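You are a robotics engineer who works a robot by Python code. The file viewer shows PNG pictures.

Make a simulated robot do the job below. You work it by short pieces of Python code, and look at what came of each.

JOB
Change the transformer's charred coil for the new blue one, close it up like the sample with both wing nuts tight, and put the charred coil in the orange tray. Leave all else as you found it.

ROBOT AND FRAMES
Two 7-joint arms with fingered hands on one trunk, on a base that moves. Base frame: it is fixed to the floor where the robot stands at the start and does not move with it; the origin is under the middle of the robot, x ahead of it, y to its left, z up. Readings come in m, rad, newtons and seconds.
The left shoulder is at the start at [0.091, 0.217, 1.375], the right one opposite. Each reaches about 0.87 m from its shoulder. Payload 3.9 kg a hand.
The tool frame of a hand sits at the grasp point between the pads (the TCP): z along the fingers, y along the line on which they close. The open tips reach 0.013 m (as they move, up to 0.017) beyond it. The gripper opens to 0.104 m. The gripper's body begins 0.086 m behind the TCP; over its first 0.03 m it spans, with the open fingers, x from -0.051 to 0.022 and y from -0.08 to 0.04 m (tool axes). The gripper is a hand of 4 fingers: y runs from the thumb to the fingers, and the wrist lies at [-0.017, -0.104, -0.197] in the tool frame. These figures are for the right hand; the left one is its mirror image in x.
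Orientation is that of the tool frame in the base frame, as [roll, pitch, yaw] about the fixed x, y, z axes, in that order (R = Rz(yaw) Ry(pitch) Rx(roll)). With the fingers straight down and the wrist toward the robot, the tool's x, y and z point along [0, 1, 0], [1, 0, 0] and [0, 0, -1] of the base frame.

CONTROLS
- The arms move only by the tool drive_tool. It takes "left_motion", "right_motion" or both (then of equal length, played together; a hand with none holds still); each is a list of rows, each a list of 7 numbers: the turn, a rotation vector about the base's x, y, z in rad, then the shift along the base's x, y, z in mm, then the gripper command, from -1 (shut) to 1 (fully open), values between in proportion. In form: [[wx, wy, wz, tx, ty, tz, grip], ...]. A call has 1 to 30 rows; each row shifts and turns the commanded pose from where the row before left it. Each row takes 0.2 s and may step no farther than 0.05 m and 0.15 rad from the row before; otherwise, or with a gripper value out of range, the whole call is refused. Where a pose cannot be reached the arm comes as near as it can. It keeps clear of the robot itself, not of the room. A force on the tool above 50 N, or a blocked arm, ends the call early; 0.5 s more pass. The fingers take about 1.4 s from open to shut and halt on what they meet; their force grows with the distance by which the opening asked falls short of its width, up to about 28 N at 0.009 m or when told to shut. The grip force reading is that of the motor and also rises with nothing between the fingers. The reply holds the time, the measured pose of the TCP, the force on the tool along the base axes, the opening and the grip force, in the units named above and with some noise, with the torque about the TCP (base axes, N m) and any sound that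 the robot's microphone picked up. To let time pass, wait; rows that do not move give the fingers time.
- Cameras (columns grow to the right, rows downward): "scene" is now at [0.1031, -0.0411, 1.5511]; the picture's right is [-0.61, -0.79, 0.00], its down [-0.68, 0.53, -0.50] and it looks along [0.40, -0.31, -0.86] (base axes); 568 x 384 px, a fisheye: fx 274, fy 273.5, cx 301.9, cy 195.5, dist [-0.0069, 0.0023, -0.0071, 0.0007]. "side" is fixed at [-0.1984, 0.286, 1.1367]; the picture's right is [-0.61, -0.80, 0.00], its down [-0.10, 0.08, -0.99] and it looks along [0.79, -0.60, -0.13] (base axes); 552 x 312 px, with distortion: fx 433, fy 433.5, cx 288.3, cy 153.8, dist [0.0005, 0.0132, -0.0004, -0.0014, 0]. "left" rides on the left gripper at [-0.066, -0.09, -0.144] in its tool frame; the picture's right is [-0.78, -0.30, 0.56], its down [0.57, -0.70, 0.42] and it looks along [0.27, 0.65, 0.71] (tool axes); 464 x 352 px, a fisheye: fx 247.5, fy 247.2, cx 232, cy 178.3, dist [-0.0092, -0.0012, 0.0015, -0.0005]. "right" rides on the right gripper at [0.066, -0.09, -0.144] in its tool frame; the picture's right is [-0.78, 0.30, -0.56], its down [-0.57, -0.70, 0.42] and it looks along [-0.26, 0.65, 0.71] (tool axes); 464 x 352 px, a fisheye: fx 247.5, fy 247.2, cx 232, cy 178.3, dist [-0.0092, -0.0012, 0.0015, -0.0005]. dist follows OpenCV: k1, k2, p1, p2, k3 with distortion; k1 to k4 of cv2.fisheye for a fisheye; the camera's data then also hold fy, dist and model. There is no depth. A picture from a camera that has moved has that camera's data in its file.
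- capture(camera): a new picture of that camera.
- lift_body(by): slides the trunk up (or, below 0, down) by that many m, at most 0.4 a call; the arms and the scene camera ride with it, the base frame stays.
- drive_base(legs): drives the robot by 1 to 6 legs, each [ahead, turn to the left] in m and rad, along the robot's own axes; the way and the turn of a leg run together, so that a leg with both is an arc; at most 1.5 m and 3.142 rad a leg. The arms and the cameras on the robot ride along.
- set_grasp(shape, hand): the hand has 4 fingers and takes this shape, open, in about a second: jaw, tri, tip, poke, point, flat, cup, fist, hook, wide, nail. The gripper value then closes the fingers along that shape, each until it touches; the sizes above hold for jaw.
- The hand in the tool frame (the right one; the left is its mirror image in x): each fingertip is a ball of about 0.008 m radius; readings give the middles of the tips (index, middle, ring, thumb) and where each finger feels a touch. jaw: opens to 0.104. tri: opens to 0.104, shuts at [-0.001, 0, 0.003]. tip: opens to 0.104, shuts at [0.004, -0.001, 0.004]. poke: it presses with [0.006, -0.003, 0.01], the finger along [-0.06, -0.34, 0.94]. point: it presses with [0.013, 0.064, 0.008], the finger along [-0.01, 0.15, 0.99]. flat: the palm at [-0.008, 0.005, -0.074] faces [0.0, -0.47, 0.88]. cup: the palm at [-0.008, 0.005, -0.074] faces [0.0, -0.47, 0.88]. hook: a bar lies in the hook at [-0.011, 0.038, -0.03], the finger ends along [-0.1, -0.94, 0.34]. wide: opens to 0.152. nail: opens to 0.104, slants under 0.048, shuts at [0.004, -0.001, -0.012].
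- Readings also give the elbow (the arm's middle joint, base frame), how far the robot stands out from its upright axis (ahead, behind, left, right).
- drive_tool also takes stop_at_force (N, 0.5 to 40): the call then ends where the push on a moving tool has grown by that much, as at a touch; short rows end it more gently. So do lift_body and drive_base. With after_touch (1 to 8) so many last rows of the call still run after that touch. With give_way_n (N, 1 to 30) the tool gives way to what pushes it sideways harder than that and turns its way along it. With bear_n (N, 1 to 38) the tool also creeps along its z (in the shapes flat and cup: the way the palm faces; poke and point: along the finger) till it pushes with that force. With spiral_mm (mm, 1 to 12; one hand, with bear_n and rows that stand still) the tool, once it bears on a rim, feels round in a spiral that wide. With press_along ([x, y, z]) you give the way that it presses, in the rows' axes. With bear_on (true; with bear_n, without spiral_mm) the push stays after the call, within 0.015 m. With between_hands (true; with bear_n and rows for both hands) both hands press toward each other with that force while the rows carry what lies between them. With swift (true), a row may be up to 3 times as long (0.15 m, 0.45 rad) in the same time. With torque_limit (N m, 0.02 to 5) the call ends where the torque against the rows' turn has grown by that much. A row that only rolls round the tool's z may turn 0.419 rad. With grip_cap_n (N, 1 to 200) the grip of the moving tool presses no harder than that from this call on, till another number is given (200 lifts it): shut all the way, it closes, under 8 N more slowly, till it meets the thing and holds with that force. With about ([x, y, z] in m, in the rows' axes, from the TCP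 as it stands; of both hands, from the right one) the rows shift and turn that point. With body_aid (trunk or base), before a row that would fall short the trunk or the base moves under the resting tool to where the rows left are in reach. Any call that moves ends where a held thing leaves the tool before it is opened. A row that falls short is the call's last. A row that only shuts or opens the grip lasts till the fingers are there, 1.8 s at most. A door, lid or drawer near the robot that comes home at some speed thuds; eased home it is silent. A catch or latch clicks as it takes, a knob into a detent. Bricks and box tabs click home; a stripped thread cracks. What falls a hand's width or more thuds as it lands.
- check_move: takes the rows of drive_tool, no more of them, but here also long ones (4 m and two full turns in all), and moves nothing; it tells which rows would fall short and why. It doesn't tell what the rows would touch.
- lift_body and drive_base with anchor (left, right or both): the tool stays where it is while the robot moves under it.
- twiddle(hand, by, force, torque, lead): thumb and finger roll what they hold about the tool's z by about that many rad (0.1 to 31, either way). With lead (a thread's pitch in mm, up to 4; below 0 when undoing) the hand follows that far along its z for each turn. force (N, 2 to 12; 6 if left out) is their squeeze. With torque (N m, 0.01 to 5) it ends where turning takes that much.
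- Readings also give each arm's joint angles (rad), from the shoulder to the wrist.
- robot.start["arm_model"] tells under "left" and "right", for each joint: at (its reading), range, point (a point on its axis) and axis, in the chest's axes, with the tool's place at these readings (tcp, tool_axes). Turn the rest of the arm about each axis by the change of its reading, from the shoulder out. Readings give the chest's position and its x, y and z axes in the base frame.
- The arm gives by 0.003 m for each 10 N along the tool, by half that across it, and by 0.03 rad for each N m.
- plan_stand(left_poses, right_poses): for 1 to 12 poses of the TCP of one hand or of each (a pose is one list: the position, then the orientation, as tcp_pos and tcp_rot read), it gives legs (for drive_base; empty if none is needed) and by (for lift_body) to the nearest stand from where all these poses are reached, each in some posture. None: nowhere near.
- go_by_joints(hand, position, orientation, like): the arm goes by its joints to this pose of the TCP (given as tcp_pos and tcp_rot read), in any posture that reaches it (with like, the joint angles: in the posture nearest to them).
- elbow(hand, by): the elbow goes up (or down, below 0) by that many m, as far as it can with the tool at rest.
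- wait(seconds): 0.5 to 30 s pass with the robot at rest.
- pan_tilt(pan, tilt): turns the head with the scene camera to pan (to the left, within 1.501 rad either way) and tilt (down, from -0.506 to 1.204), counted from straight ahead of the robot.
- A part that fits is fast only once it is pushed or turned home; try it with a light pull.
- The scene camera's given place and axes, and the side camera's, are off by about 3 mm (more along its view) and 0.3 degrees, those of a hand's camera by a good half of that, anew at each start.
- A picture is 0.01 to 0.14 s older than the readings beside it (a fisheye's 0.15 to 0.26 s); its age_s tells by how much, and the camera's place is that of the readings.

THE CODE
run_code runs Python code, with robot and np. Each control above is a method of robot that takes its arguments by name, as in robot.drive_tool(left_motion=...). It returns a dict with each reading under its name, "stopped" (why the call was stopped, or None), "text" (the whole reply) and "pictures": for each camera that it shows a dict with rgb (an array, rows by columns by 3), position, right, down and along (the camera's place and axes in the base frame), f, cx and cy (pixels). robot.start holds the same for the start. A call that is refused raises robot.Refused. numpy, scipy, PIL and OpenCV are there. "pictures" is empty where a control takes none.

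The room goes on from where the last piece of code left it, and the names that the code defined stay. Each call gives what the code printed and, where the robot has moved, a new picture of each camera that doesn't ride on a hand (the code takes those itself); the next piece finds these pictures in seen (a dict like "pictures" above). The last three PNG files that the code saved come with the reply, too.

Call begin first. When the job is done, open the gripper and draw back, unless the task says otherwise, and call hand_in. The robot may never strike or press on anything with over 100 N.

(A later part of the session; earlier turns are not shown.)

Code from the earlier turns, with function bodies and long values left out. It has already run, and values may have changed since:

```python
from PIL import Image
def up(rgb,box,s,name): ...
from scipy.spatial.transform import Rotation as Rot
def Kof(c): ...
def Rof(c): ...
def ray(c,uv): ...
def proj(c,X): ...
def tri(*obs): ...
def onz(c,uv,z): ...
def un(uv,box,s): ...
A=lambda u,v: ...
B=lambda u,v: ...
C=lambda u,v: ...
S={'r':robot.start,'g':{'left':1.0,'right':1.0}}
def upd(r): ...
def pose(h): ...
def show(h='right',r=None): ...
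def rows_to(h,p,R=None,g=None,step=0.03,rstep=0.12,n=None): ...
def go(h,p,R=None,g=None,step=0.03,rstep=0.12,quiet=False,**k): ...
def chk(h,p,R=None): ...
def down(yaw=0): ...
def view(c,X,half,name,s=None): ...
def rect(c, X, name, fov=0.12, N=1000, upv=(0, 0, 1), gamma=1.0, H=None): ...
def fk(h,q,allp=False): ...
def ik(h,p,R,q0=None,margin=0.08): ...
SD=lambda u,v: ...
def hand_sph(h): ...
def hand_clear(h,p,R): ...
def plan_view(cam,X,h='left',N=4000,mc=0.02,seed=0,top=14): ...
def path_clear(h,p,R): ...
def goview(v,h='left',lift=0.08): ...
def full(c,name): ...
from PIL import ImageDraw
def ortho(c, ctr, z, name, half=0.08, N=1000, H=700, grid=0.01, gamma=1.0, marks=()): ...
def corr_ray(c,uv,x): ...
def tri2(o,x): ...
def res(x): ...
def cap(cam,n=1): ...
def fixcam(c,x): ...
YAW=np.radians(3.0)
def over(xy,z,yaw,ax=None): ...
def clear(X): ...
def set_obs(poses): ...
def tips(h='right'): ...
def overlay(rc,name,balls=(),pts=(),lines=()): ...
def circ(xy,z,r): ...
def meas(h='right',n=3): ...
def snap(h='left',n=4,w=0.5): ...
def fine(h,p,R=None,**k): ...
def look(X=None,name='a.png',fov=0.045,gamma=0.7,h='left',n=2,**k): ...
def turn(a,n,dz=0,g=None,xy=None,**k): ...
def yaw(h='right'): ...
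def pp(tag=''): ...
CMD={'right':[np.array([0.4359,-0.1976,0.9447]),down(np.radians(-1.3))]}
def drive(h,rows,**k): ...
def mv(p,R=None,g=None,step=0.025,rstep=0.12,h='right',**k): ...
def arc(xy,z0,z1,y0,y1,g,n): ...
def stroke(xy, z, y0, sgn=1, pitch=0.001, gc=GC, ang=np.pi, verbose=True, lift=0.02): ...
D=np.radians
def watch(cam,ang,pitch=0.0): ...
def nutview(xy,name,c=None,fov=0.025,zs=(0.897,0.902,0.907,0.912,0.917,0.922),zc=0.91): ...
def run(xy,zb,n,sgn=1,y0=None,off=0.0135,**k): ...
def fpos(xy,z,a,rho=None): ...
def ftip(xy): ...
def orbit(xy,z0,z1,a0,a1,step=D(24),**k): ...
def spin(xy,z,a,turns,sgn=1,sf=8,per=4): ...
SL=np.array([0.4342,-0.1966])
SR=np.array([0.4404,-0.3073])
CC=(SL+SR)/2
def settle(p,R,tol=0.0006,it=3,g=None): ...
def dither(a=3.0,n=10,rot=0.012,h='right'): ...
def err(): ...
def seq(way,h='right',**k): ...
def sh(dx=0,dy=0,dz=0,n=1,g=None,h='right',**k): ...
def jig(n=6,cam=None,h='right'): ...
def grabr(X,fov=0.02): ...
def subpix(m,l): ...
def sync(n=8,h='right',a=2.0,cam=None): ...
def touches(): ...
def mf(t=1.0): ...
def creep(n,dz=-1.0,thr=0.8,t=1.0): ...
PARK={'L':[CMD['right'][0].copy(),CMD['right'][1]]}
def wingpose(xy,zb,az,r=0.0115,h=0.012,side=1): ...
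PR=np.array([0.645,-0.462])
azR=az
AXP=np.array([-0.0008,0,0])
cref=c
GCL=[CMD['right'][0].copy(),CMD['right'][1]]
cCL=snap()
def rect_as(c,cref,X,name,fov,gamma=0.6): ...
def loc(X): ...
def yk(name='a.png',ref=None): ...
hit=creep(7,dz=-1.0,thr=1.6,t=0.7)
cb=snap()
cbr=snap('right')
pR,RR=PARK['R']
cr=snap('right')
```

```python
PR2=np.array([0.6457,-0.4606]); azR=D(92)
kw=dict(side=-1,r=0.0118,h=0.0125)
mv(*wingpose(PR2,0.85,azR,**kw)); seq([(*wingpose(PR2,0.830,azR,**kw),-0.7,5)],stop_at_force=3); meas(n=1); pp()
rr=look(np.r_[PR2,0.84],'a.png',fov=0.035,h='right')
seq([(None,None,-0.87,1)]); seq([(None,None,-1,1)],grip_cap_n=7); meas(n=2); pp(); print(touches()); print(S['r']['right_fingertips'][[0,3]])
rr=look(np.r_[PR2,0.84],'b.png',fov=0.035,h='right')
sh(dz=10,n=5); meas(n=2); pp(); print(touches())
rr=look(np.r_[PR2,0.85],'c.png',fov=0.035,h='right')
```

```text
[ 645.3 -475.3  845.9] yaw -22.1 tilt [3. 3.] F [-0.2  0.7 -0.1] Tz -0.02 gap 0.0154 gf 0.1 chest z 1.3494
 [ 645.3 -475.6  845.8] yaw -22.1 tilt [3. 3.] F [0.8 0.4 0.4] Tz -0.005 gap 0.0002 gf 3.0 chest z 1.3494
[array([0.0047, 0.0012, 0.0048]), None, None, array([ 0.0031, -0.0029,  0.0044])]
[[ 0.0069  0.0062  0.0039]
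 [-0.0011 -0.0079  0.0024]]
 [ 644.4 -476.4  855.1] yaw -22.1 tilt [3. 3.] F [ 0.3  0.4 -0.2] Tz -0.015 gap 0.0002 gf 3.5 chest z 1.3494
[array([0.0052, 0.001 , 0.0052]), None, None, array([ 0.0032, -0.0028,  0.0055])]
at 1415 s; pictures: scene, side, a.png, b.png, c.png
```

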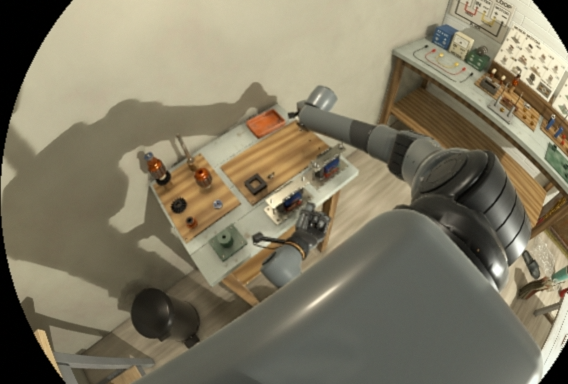

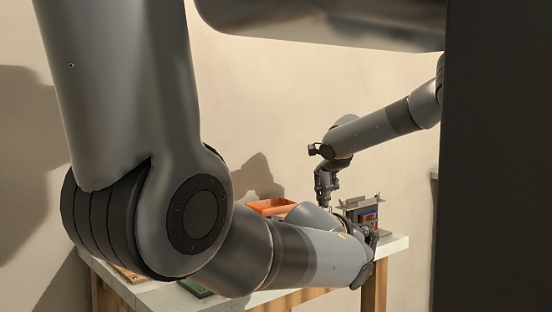

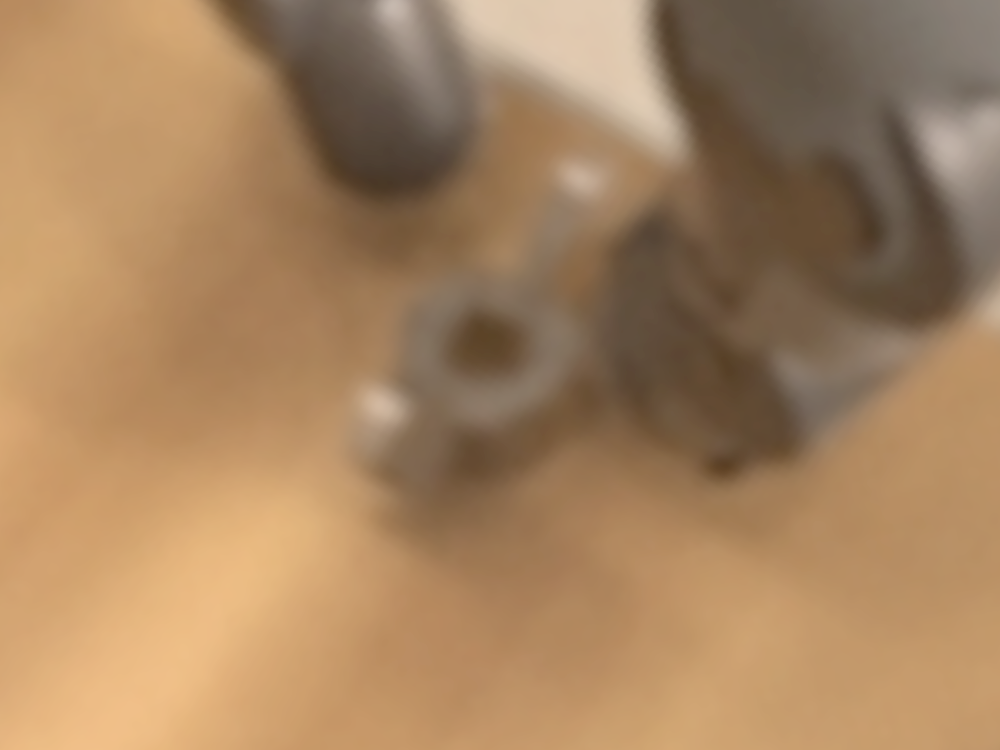

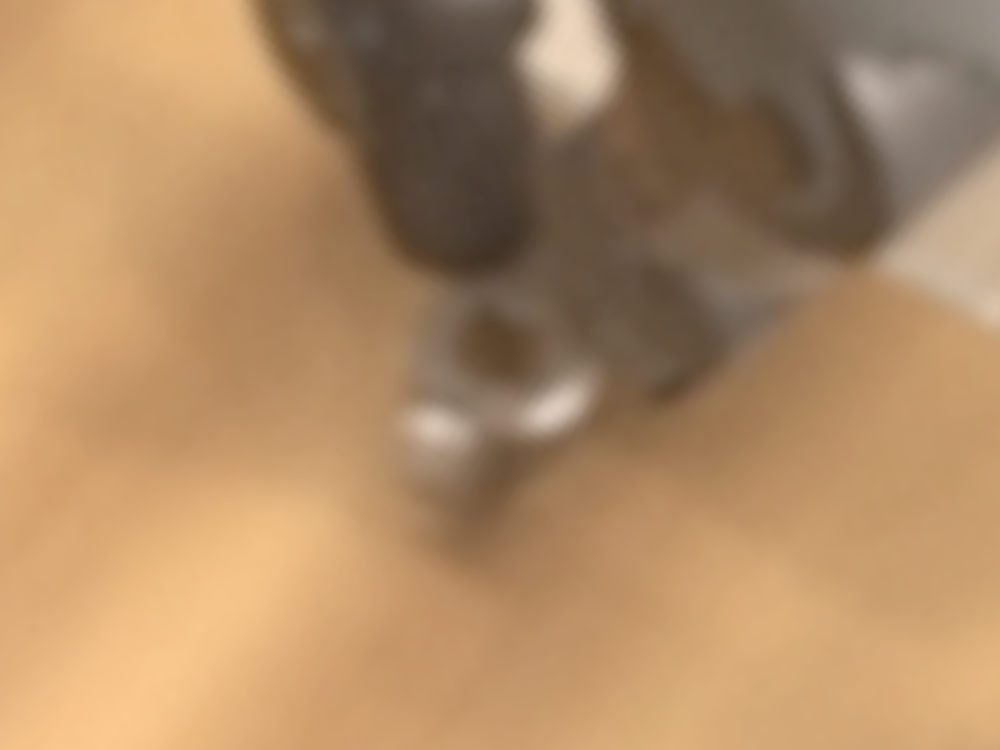

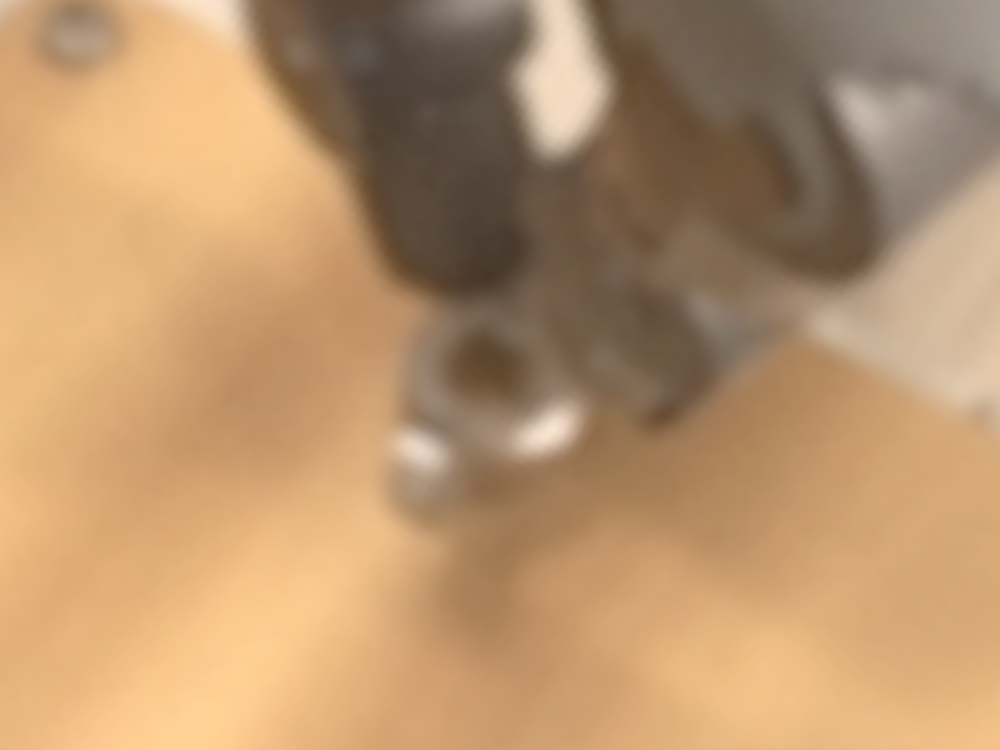

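```python
sh(dz=110,n=9)
mv(*wingpose(SL,0.955,azR,**kw),step=0.015); mv(*wingpose(SL,0.925,azR,**kw),step=0.01); print(sync(10)); print(touches())
def nutshot(xy,name,z=0.92,fov=0.016):
    c=snap(n=3); rc=rect_as(c,cref,np.r_[xy,z],None,fov,gamma=0.7)
    im=Image.fromarray(rc['rgb']); d=ImageDraw.Draw(im)
    for u in range(0,1000,100): d.line([(u,0),(u,15)],fill='cyan'); d.line([(u,735),(u,750)],fill='cyan')
    im.save(name); return rc
SH=[]
for i,da in enumerate((0,90,180)):
    n=1 if i==0 else 14
    seq([(*wingpose(SL,0.920,azR+D(da-90+90*t if i else 0),**kw),-1,1) for t in np.linspace(0,1,n+1)[1:]])
    SH.append((nutshot(SL,'abc'[i]+'.png'),[CMD['right'][0].copy(),CMD['right'][1]])); pp()
```

```text
(array([-0.28,  0.14, -0.63]), array([0.61, 0.55, 0.77]), array([ 3. , -3.2, -2.1]))
[array([0.0036, 0.0003, 0.005 ]), None, None, array([ 0.0021, -0.0023,  0.0055])]
 [ 433.8 -212.   936. ] yaw -21.6 tilt [-2. -3.] F [ 0.3 -0.1  0. ] Tz 0.02 gap 0.0002 gf 3.1 chest z 1.3492
 [ 449.3 -196.8  936.2] yaw 68.1 tilt [10. -0.] F [ 0.6 -0.9  0.3] Tz -0.01 gap 0.0002 gf 3.1 chest z 1.3476
 [ 434.3 -181.6  936.1] yaw 158.2 tilt [1. 3.] F [-0.4  1.2  0.5] Tz 0.02 gap 0.0003 gf 2.6 chest z 1.3497
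at 1447 s; pictures: scene, side, a.png, b.png, c.png
```

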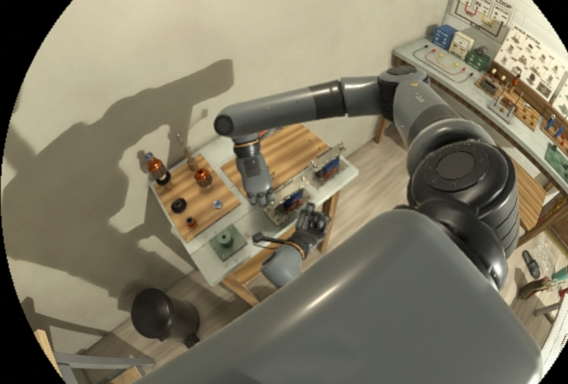

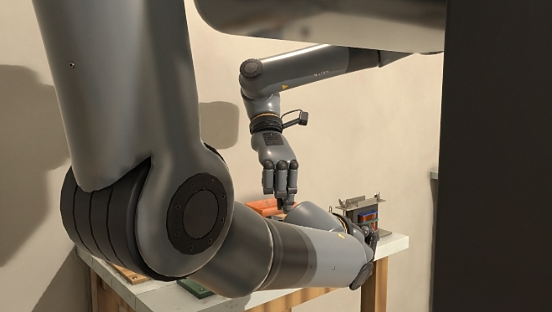

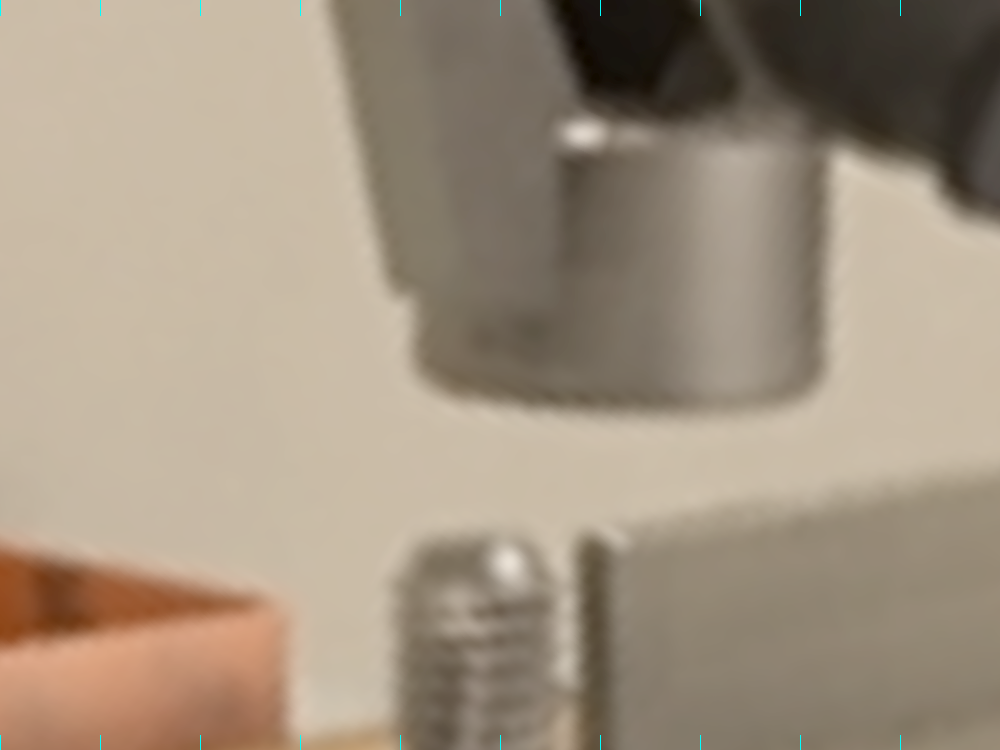

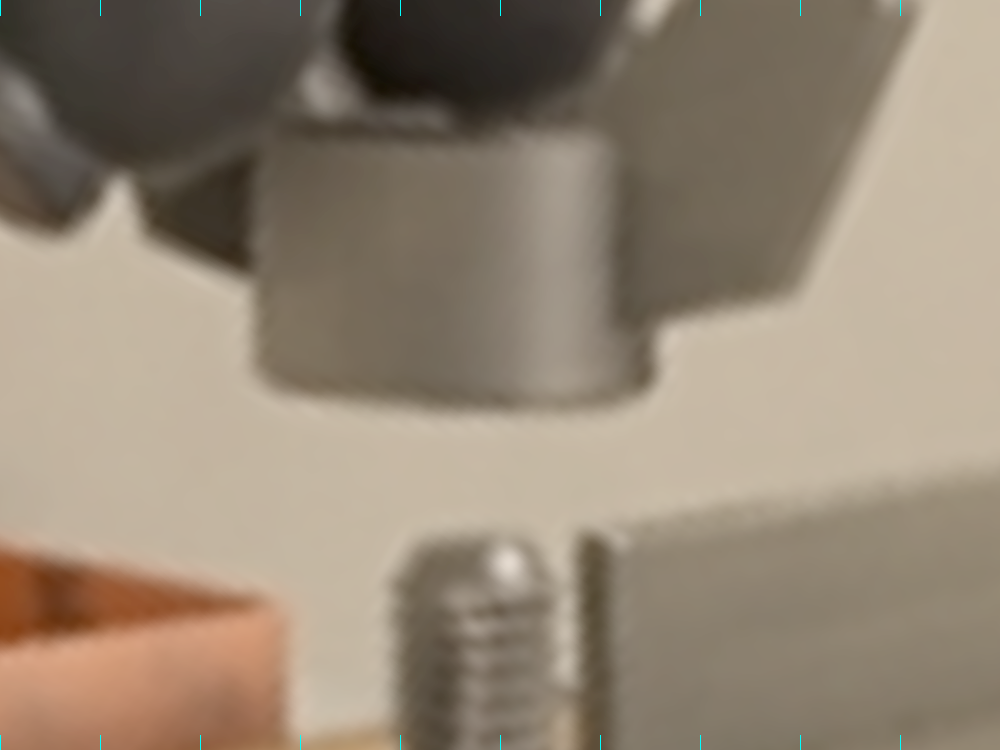

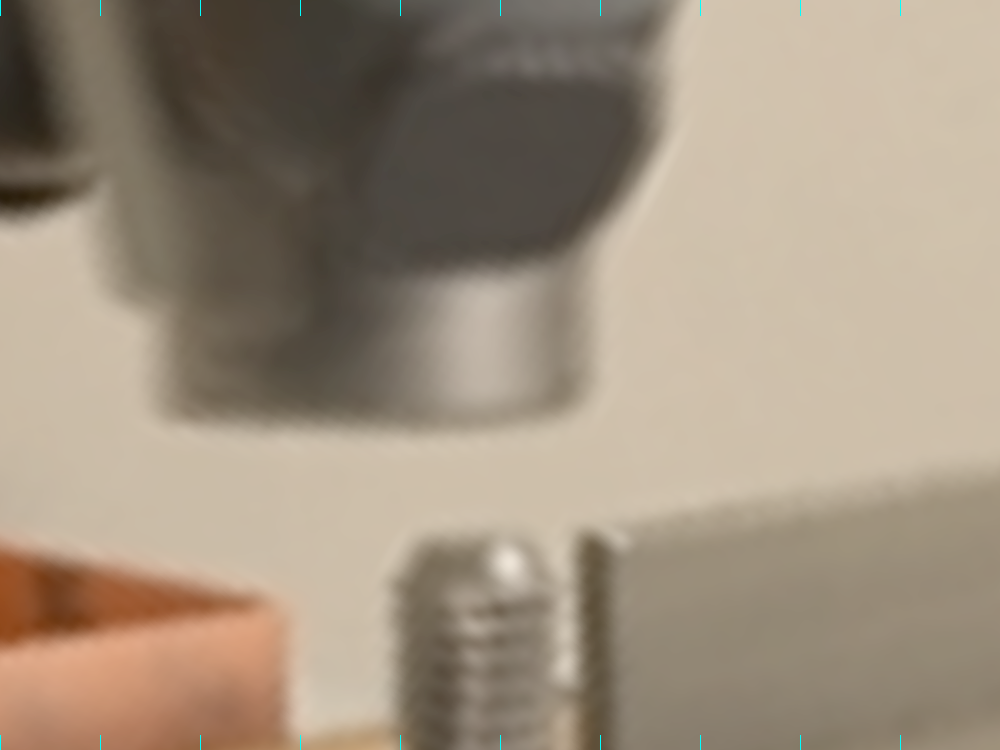

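```python
seq([(*wingpose(SL,0.920+0.012*min(1,4*t),azR+D(180-180*t),**kw),-1,1) for t in np.linspace(0,1,29)[1:]])
eR=np.array([-0.00178,-0.00369]); SL2=np.array([0.4348,-0.1960]); SR2=np.array([0.4407,-0.3065])
mv(*wingpose(SL2-eR,0.918,azR,**kw),step=0.004); nutshot(SL,'a.png'); print(S['r']['right_elbow'])
crL=snap('right'); rect(crL,np.r_[SL,0.915],'b.png',0.025,gamma=0.8)
```

```text
[0.0968, -0.4349, 1.1536]
at 1458 s; pictures: scene, side, a.png, b.png
```

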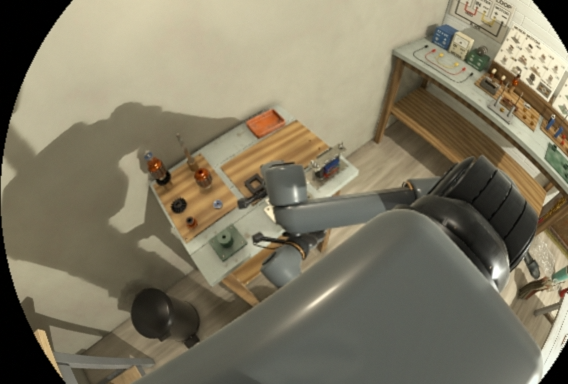

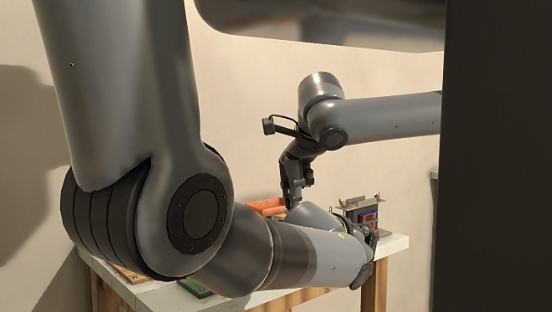

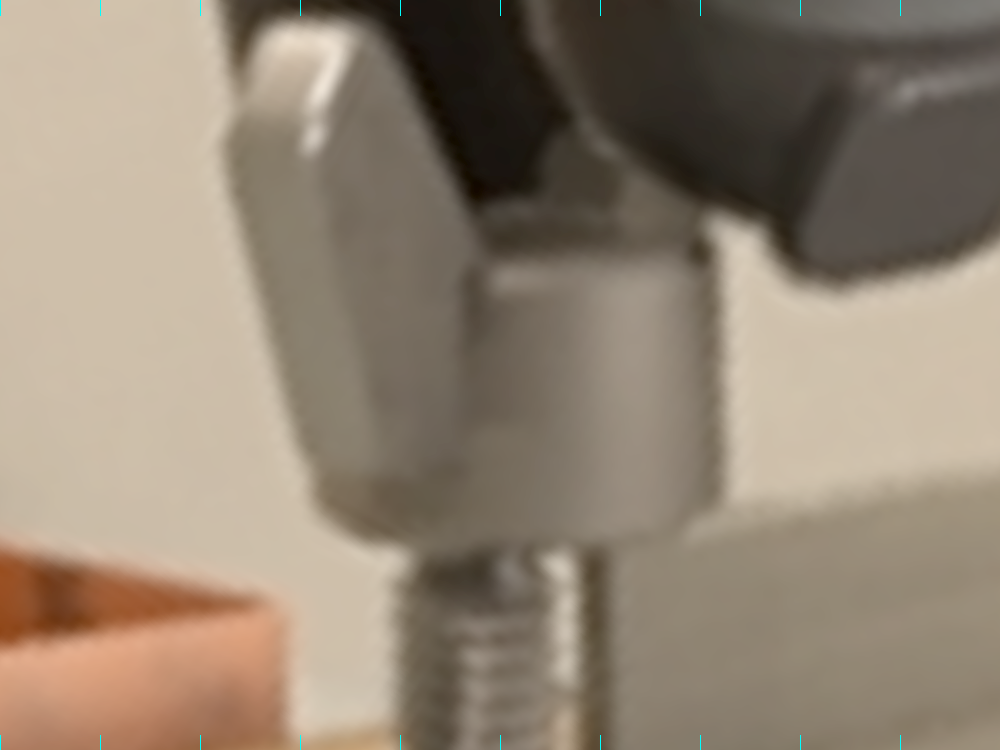

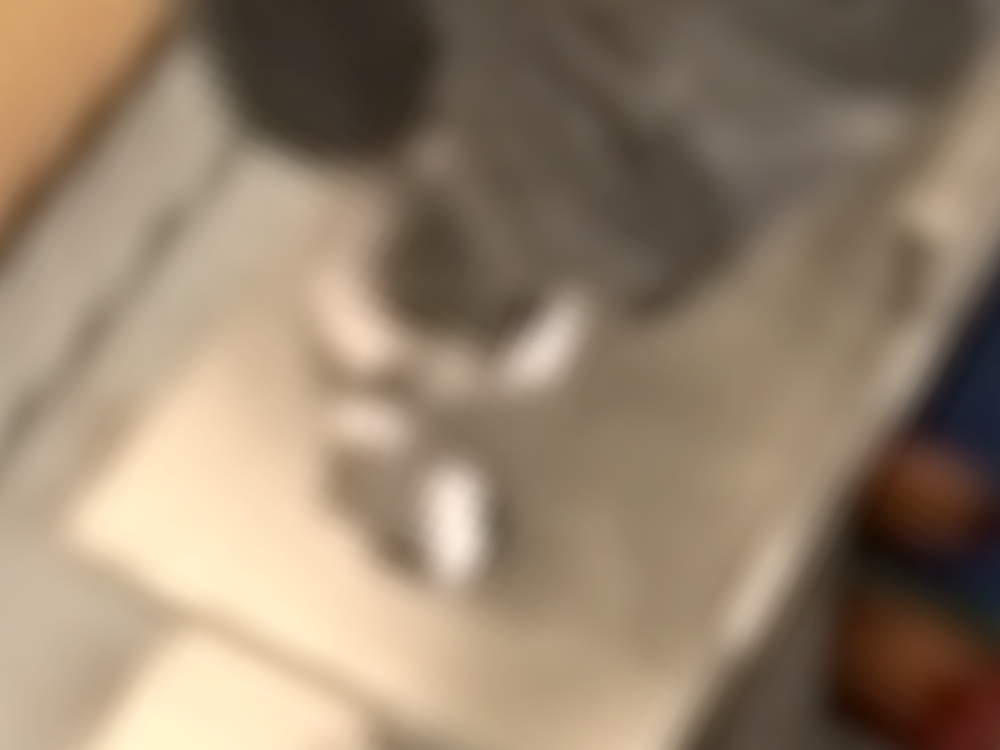

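```python
sh(dz=3); sh(dx=-0.4+0.35,dy=1.65+0.35); nutshot(SL,'a.png'); meas(n=1); pp(); print(touches())
```

```text
[ 436.2 -205.3  936.4] yaw -21.8 tilt [-1. -3.] F [ 0.1 -0.5 -0.8] Tz 0.01 gap 0.0002 gf 2.9 chest z 1.3496
[array([0.0037, 0.001 , 0.0047]), None, None, array([ 0.001 , -0.0019,  0.0042])]
at 1462 s; pictures: scene, side, a.png
```

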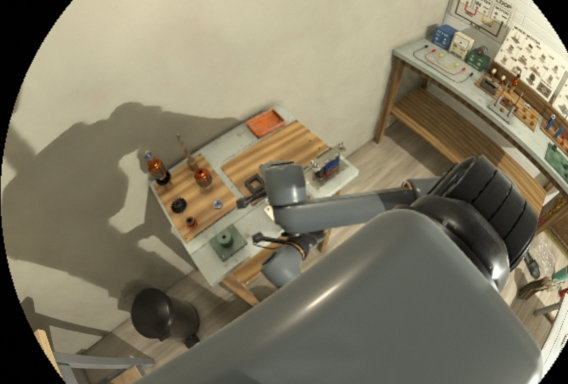

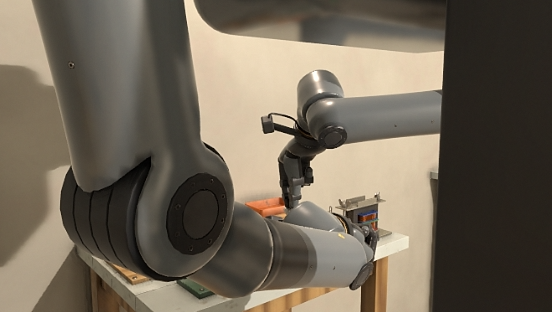

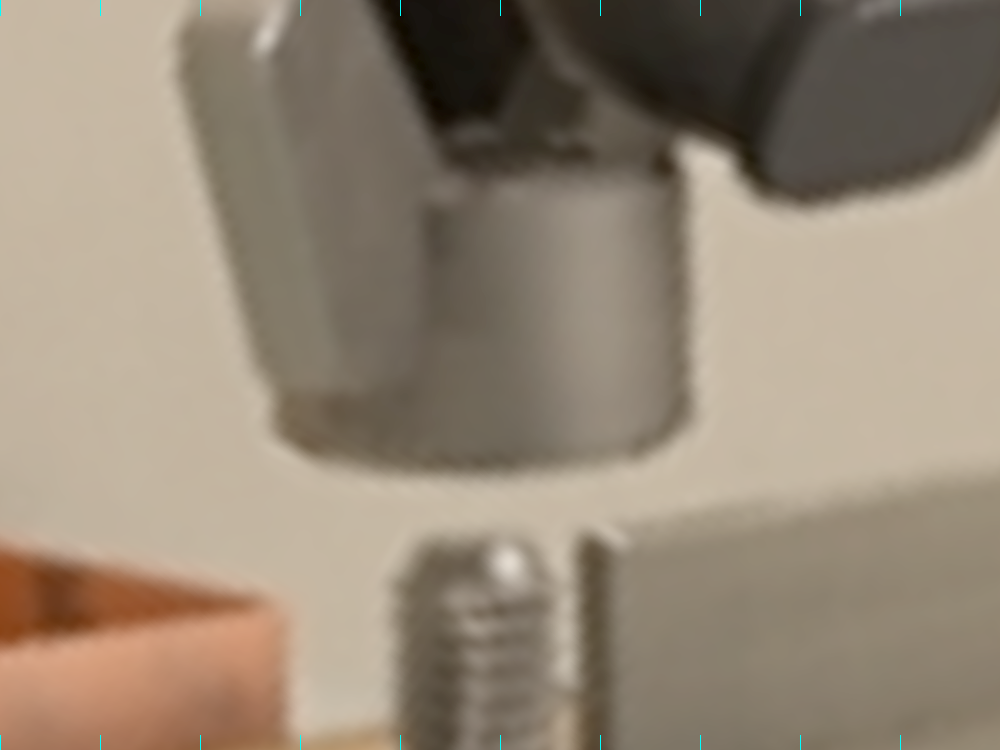

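```python
def rot_about(xy,ang,step=D(4),g=-1):
    p0,R0=CMD['right']; c=np.r_[xy,0]; n=int(np.ceil(abs(ang)/step))
    return seq([(c+Rot.from_euler('z',ang*t).apply(p0-c),Rot.from_euler('z',ang*t)*R0,g,1) for t in np.linspace(0,1,n+1)[1:]])
sh(dz=1); rot_about(SL2,D(90)); nutshot(SL,'a.png'); pp()
```

```text
[ 444.2 -195.6  938.3] yaw 68.4 tilt [ 4. -1.] F [ 0.   0.2 -0.1] Tz 0.03 gap 0.0002 gf 3.1 chest z 1.3481
at 1470 s; pictures: scene, side, a.png
```

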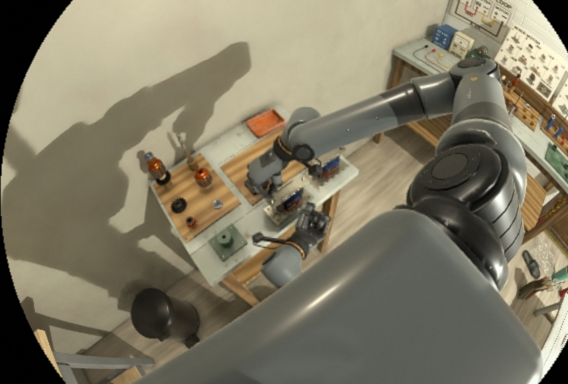

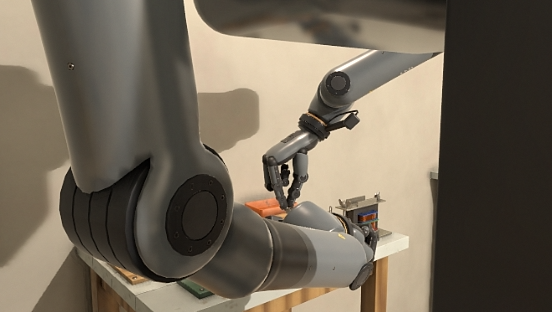

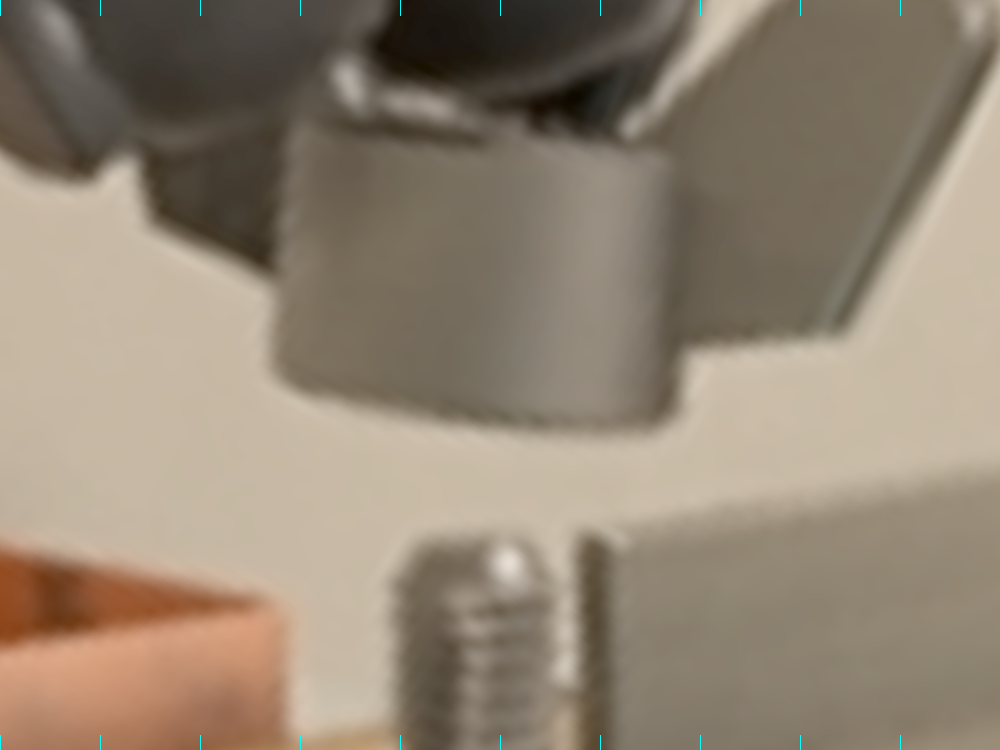

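```python
def rot_pt(c,w,n=4,g=-1):
    p0,R0=CMD['right']; c=np.array(c)
    return seq([(c+Rot.from_rotvec(np.array(w)*t).apply(p0-c),Rot.from_rotvec(np.array(w)*t)*R0,g,1) for t in np.linspace(0,1,n+1)[1:]])
rot_pt(np.r_[SL2,0.9183],np.array([-0.709,0.705,0])*D(6.5),n=5); nutshot(SL,'a.png')
sh(dz=4,n=2); sh(dx=5.9,dy=-110.5,n=16); sh(dz=-5,n=3)
rc=nutshot(SR,'b.png',z=0.917,fov=0.02); rr=look(np.r_[SR2,0.915],'c.png',fov=0.025,h='right',gamma=0.8)
```

```text
at 1483 s; pictures: scene, side, a.png, b.png, c.png
```

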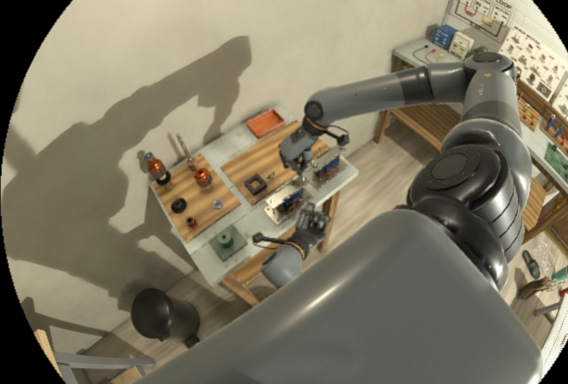

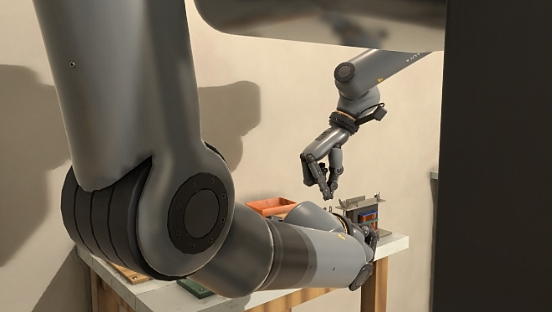

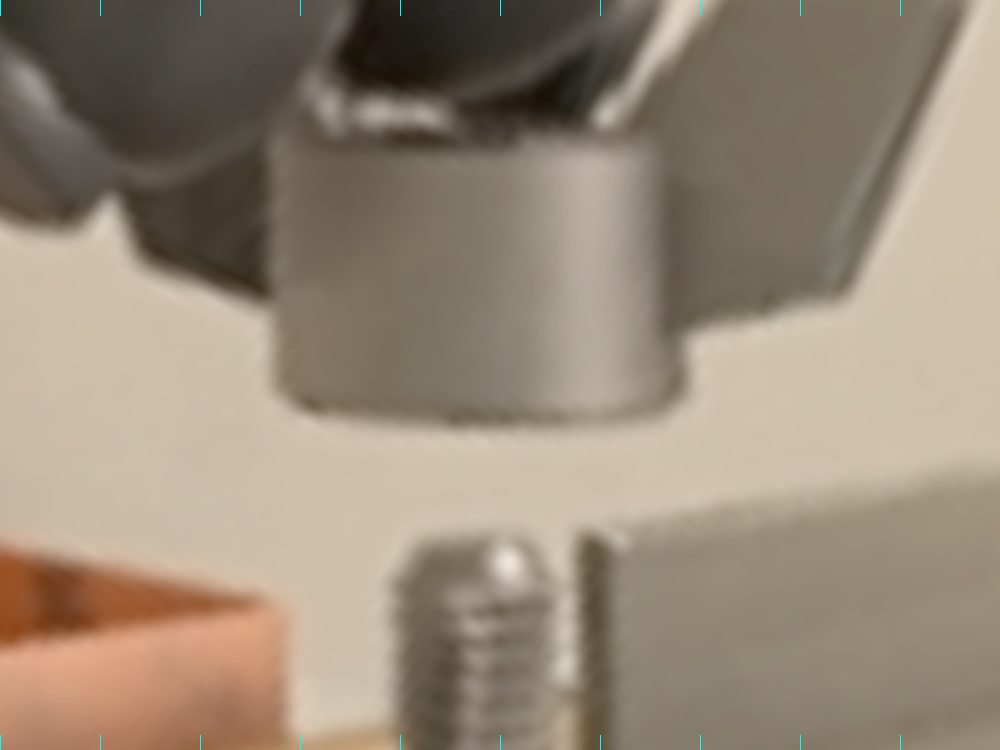

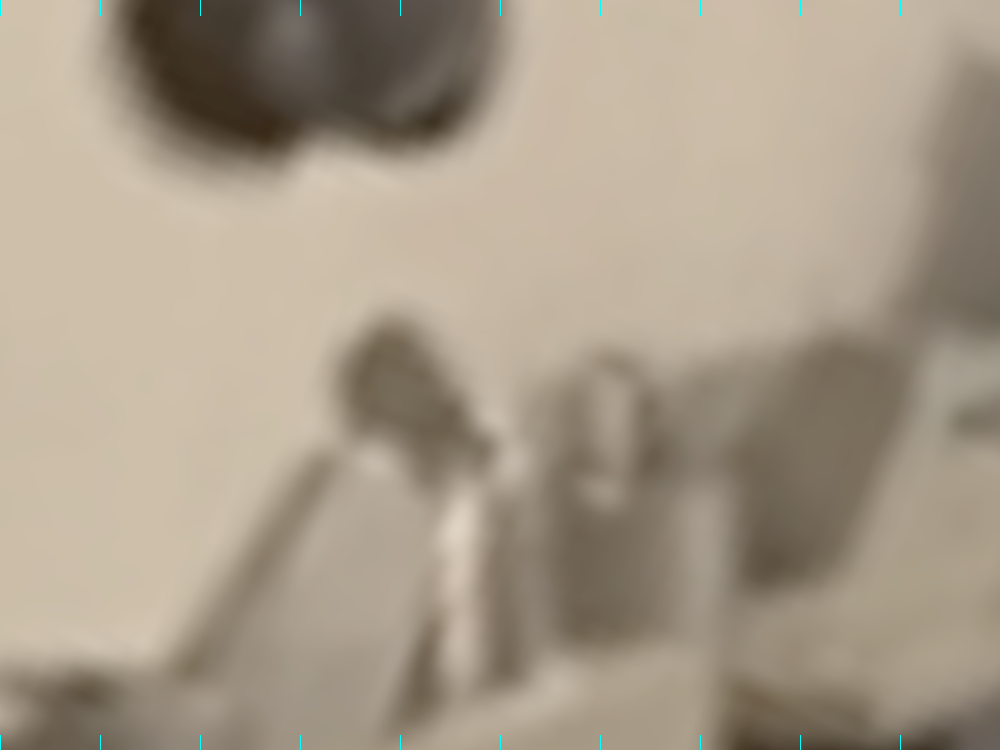

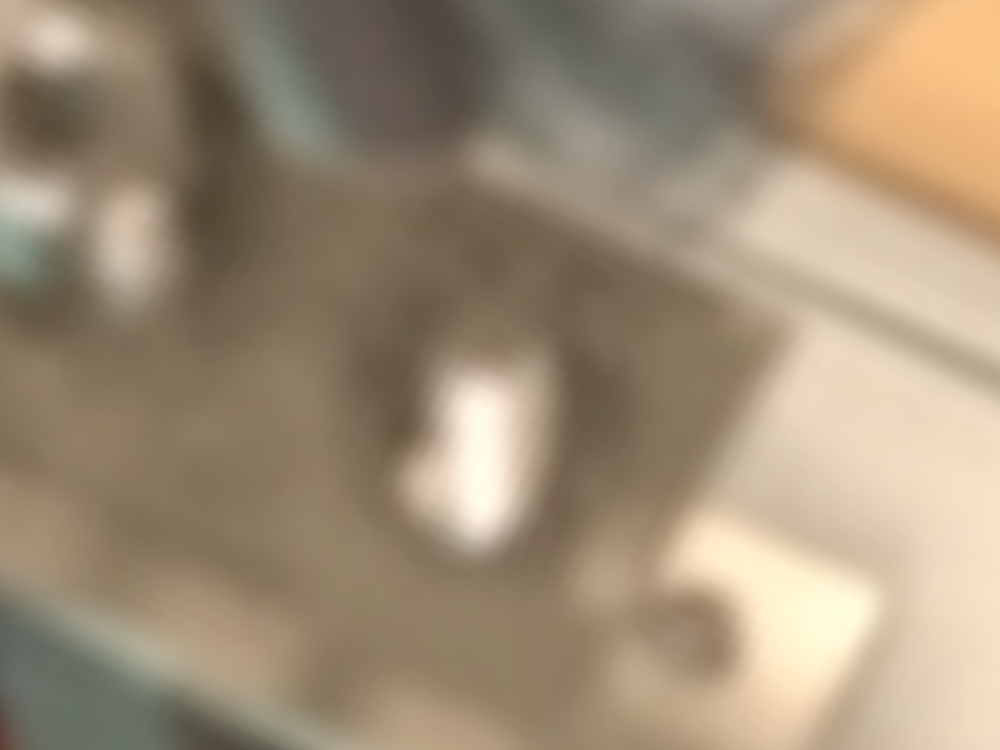

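```python
meas(n=1); pp(); print(S['r']['text'][-400:])
c=snap(); rect_as(c,cref,np.r_[CC,0.905],'a.png',0.05,gamma=0.7)
mv(CMD['right'][0]+[0,0,0.02]); mv([0.44,-0.32,0.96],down(D(3)),g=-0.7); print(S['r']['right_elbow'])
cbr=snap('right'); ortho(cbr,CC,0.905,'b.png',half=0.08); c=snap(); rcN=rect_as(c,cref,[0.44,-0.28,0.905],'c.png',0.035,gamma=0.7)
```

```text
[ 451.6 -304.6  935.8] yaw 68.6 tilt [-79. -83.] F [-0.6 -0.2  0.5] Tz -0.04 gap 0.0002 gf 6.9 chest z 1.3497
ght_joint angles: [0.733, 1.508, -1.258, 1.951, 1.868, -0.641, -0.857]
right_elbow: [0.1765, -0.4987, 1.3439]
trunk travel left (down, up): [-0.803, 0.137]
robot x, y, heading: [0.0018, 0.0013, -0.003]
stands out: [0.515, 0.235, 0.283, 0.569]
chest position: [0.0013, 0.0011, 1.3497]
chest axes: [[1.0, -0.0014, -0.0001], [0.0014, 1.0, 0.0002], [0.0001, -0.0002, 1.0]]
head pan, tilt: [-0.658, 1.042]
[0.0975, -0.5108, 1.3473]
at 1498 s; pictures: scene, side, a.png, b.png, c.png
```

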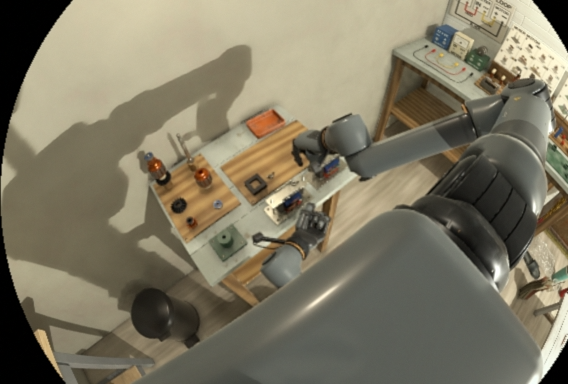

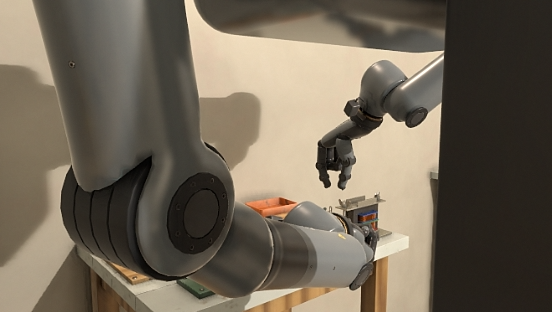

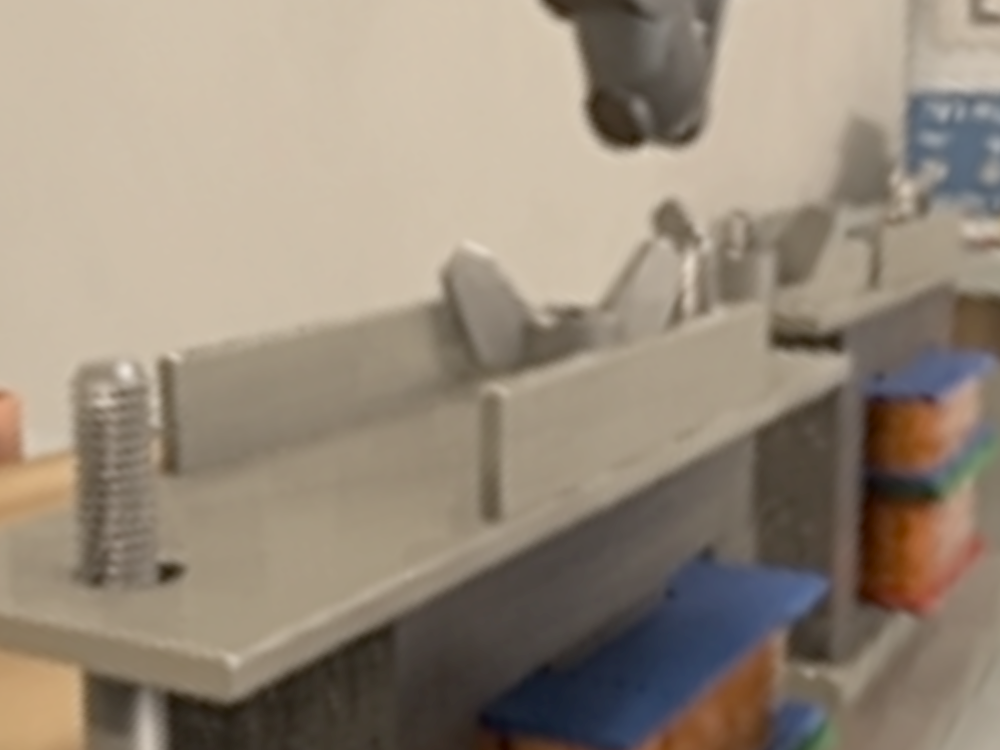

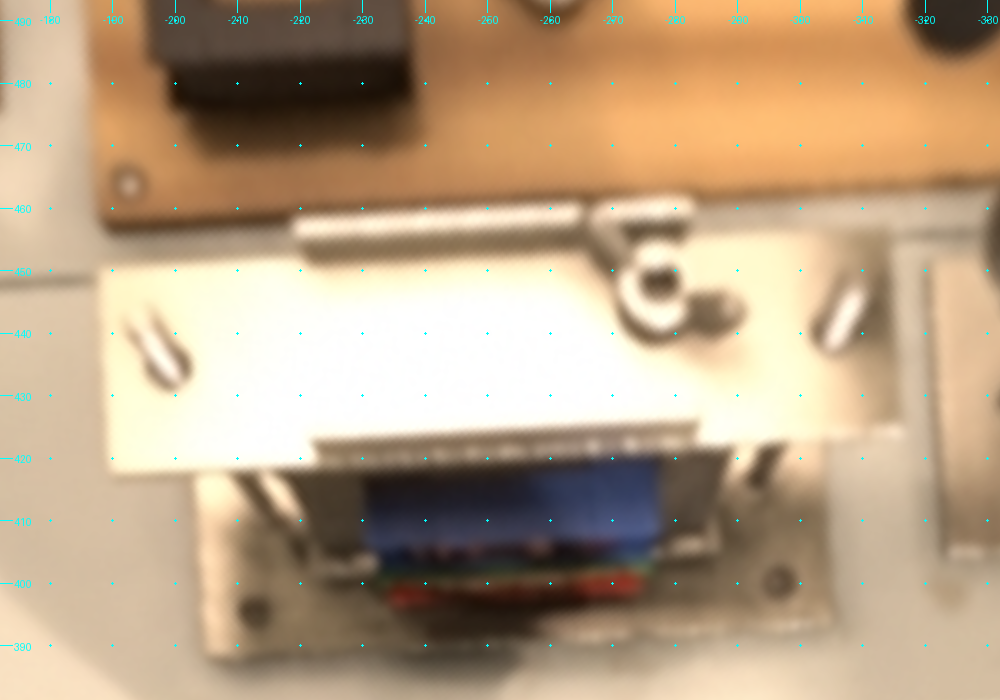

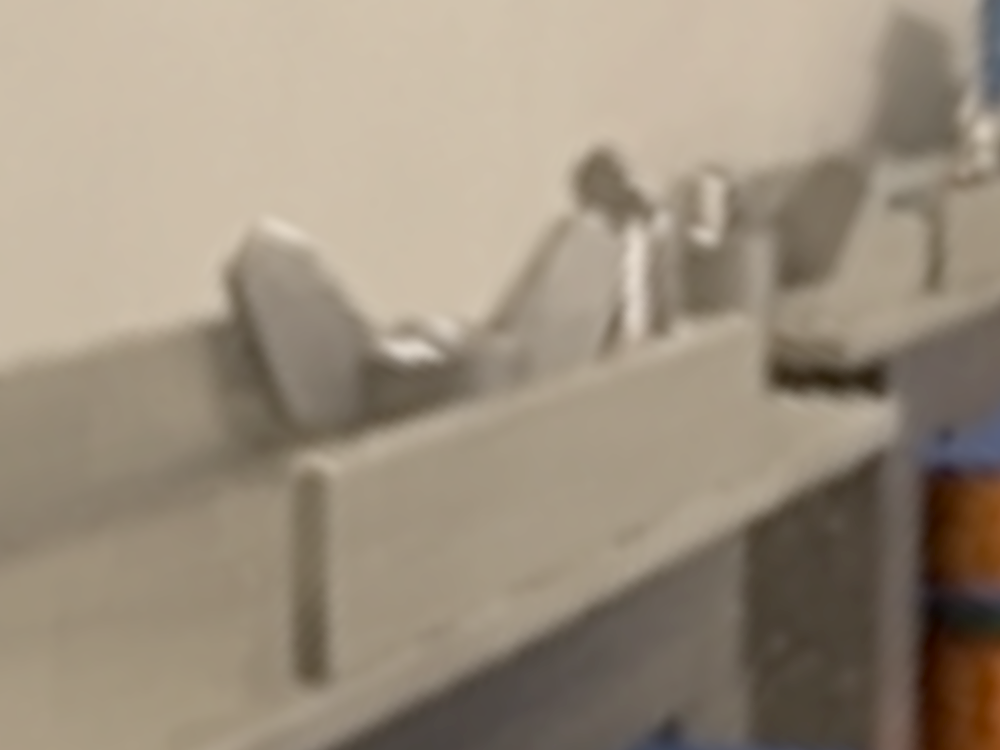

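```python
r=upd(robot.elbow(hand='right',by=-0.2)); print(r['right_elbow'])
mv([0.445,-0.325,0.935],down(D(3)),g=-0.7)
cbr=snap('right',n=6); rrN=rect(cbr,[0.44,-0.285,0.908],'a.png',0.04,gamma=1.3); oN=ortho(cbr,(0.44,-0.285),0.9135,'b.png',half=0.04,gamma=1.3)
c=snap(n=6); rcN=rect_as(c,cref,[0.44,-0.28,0.905],'c.png',0.035,gamma=0.7)
```

```text
[-0.0071, -0.418, 1.1481]
at 1508 s; pictures: scene, side, a.png, b.png, c.png
```

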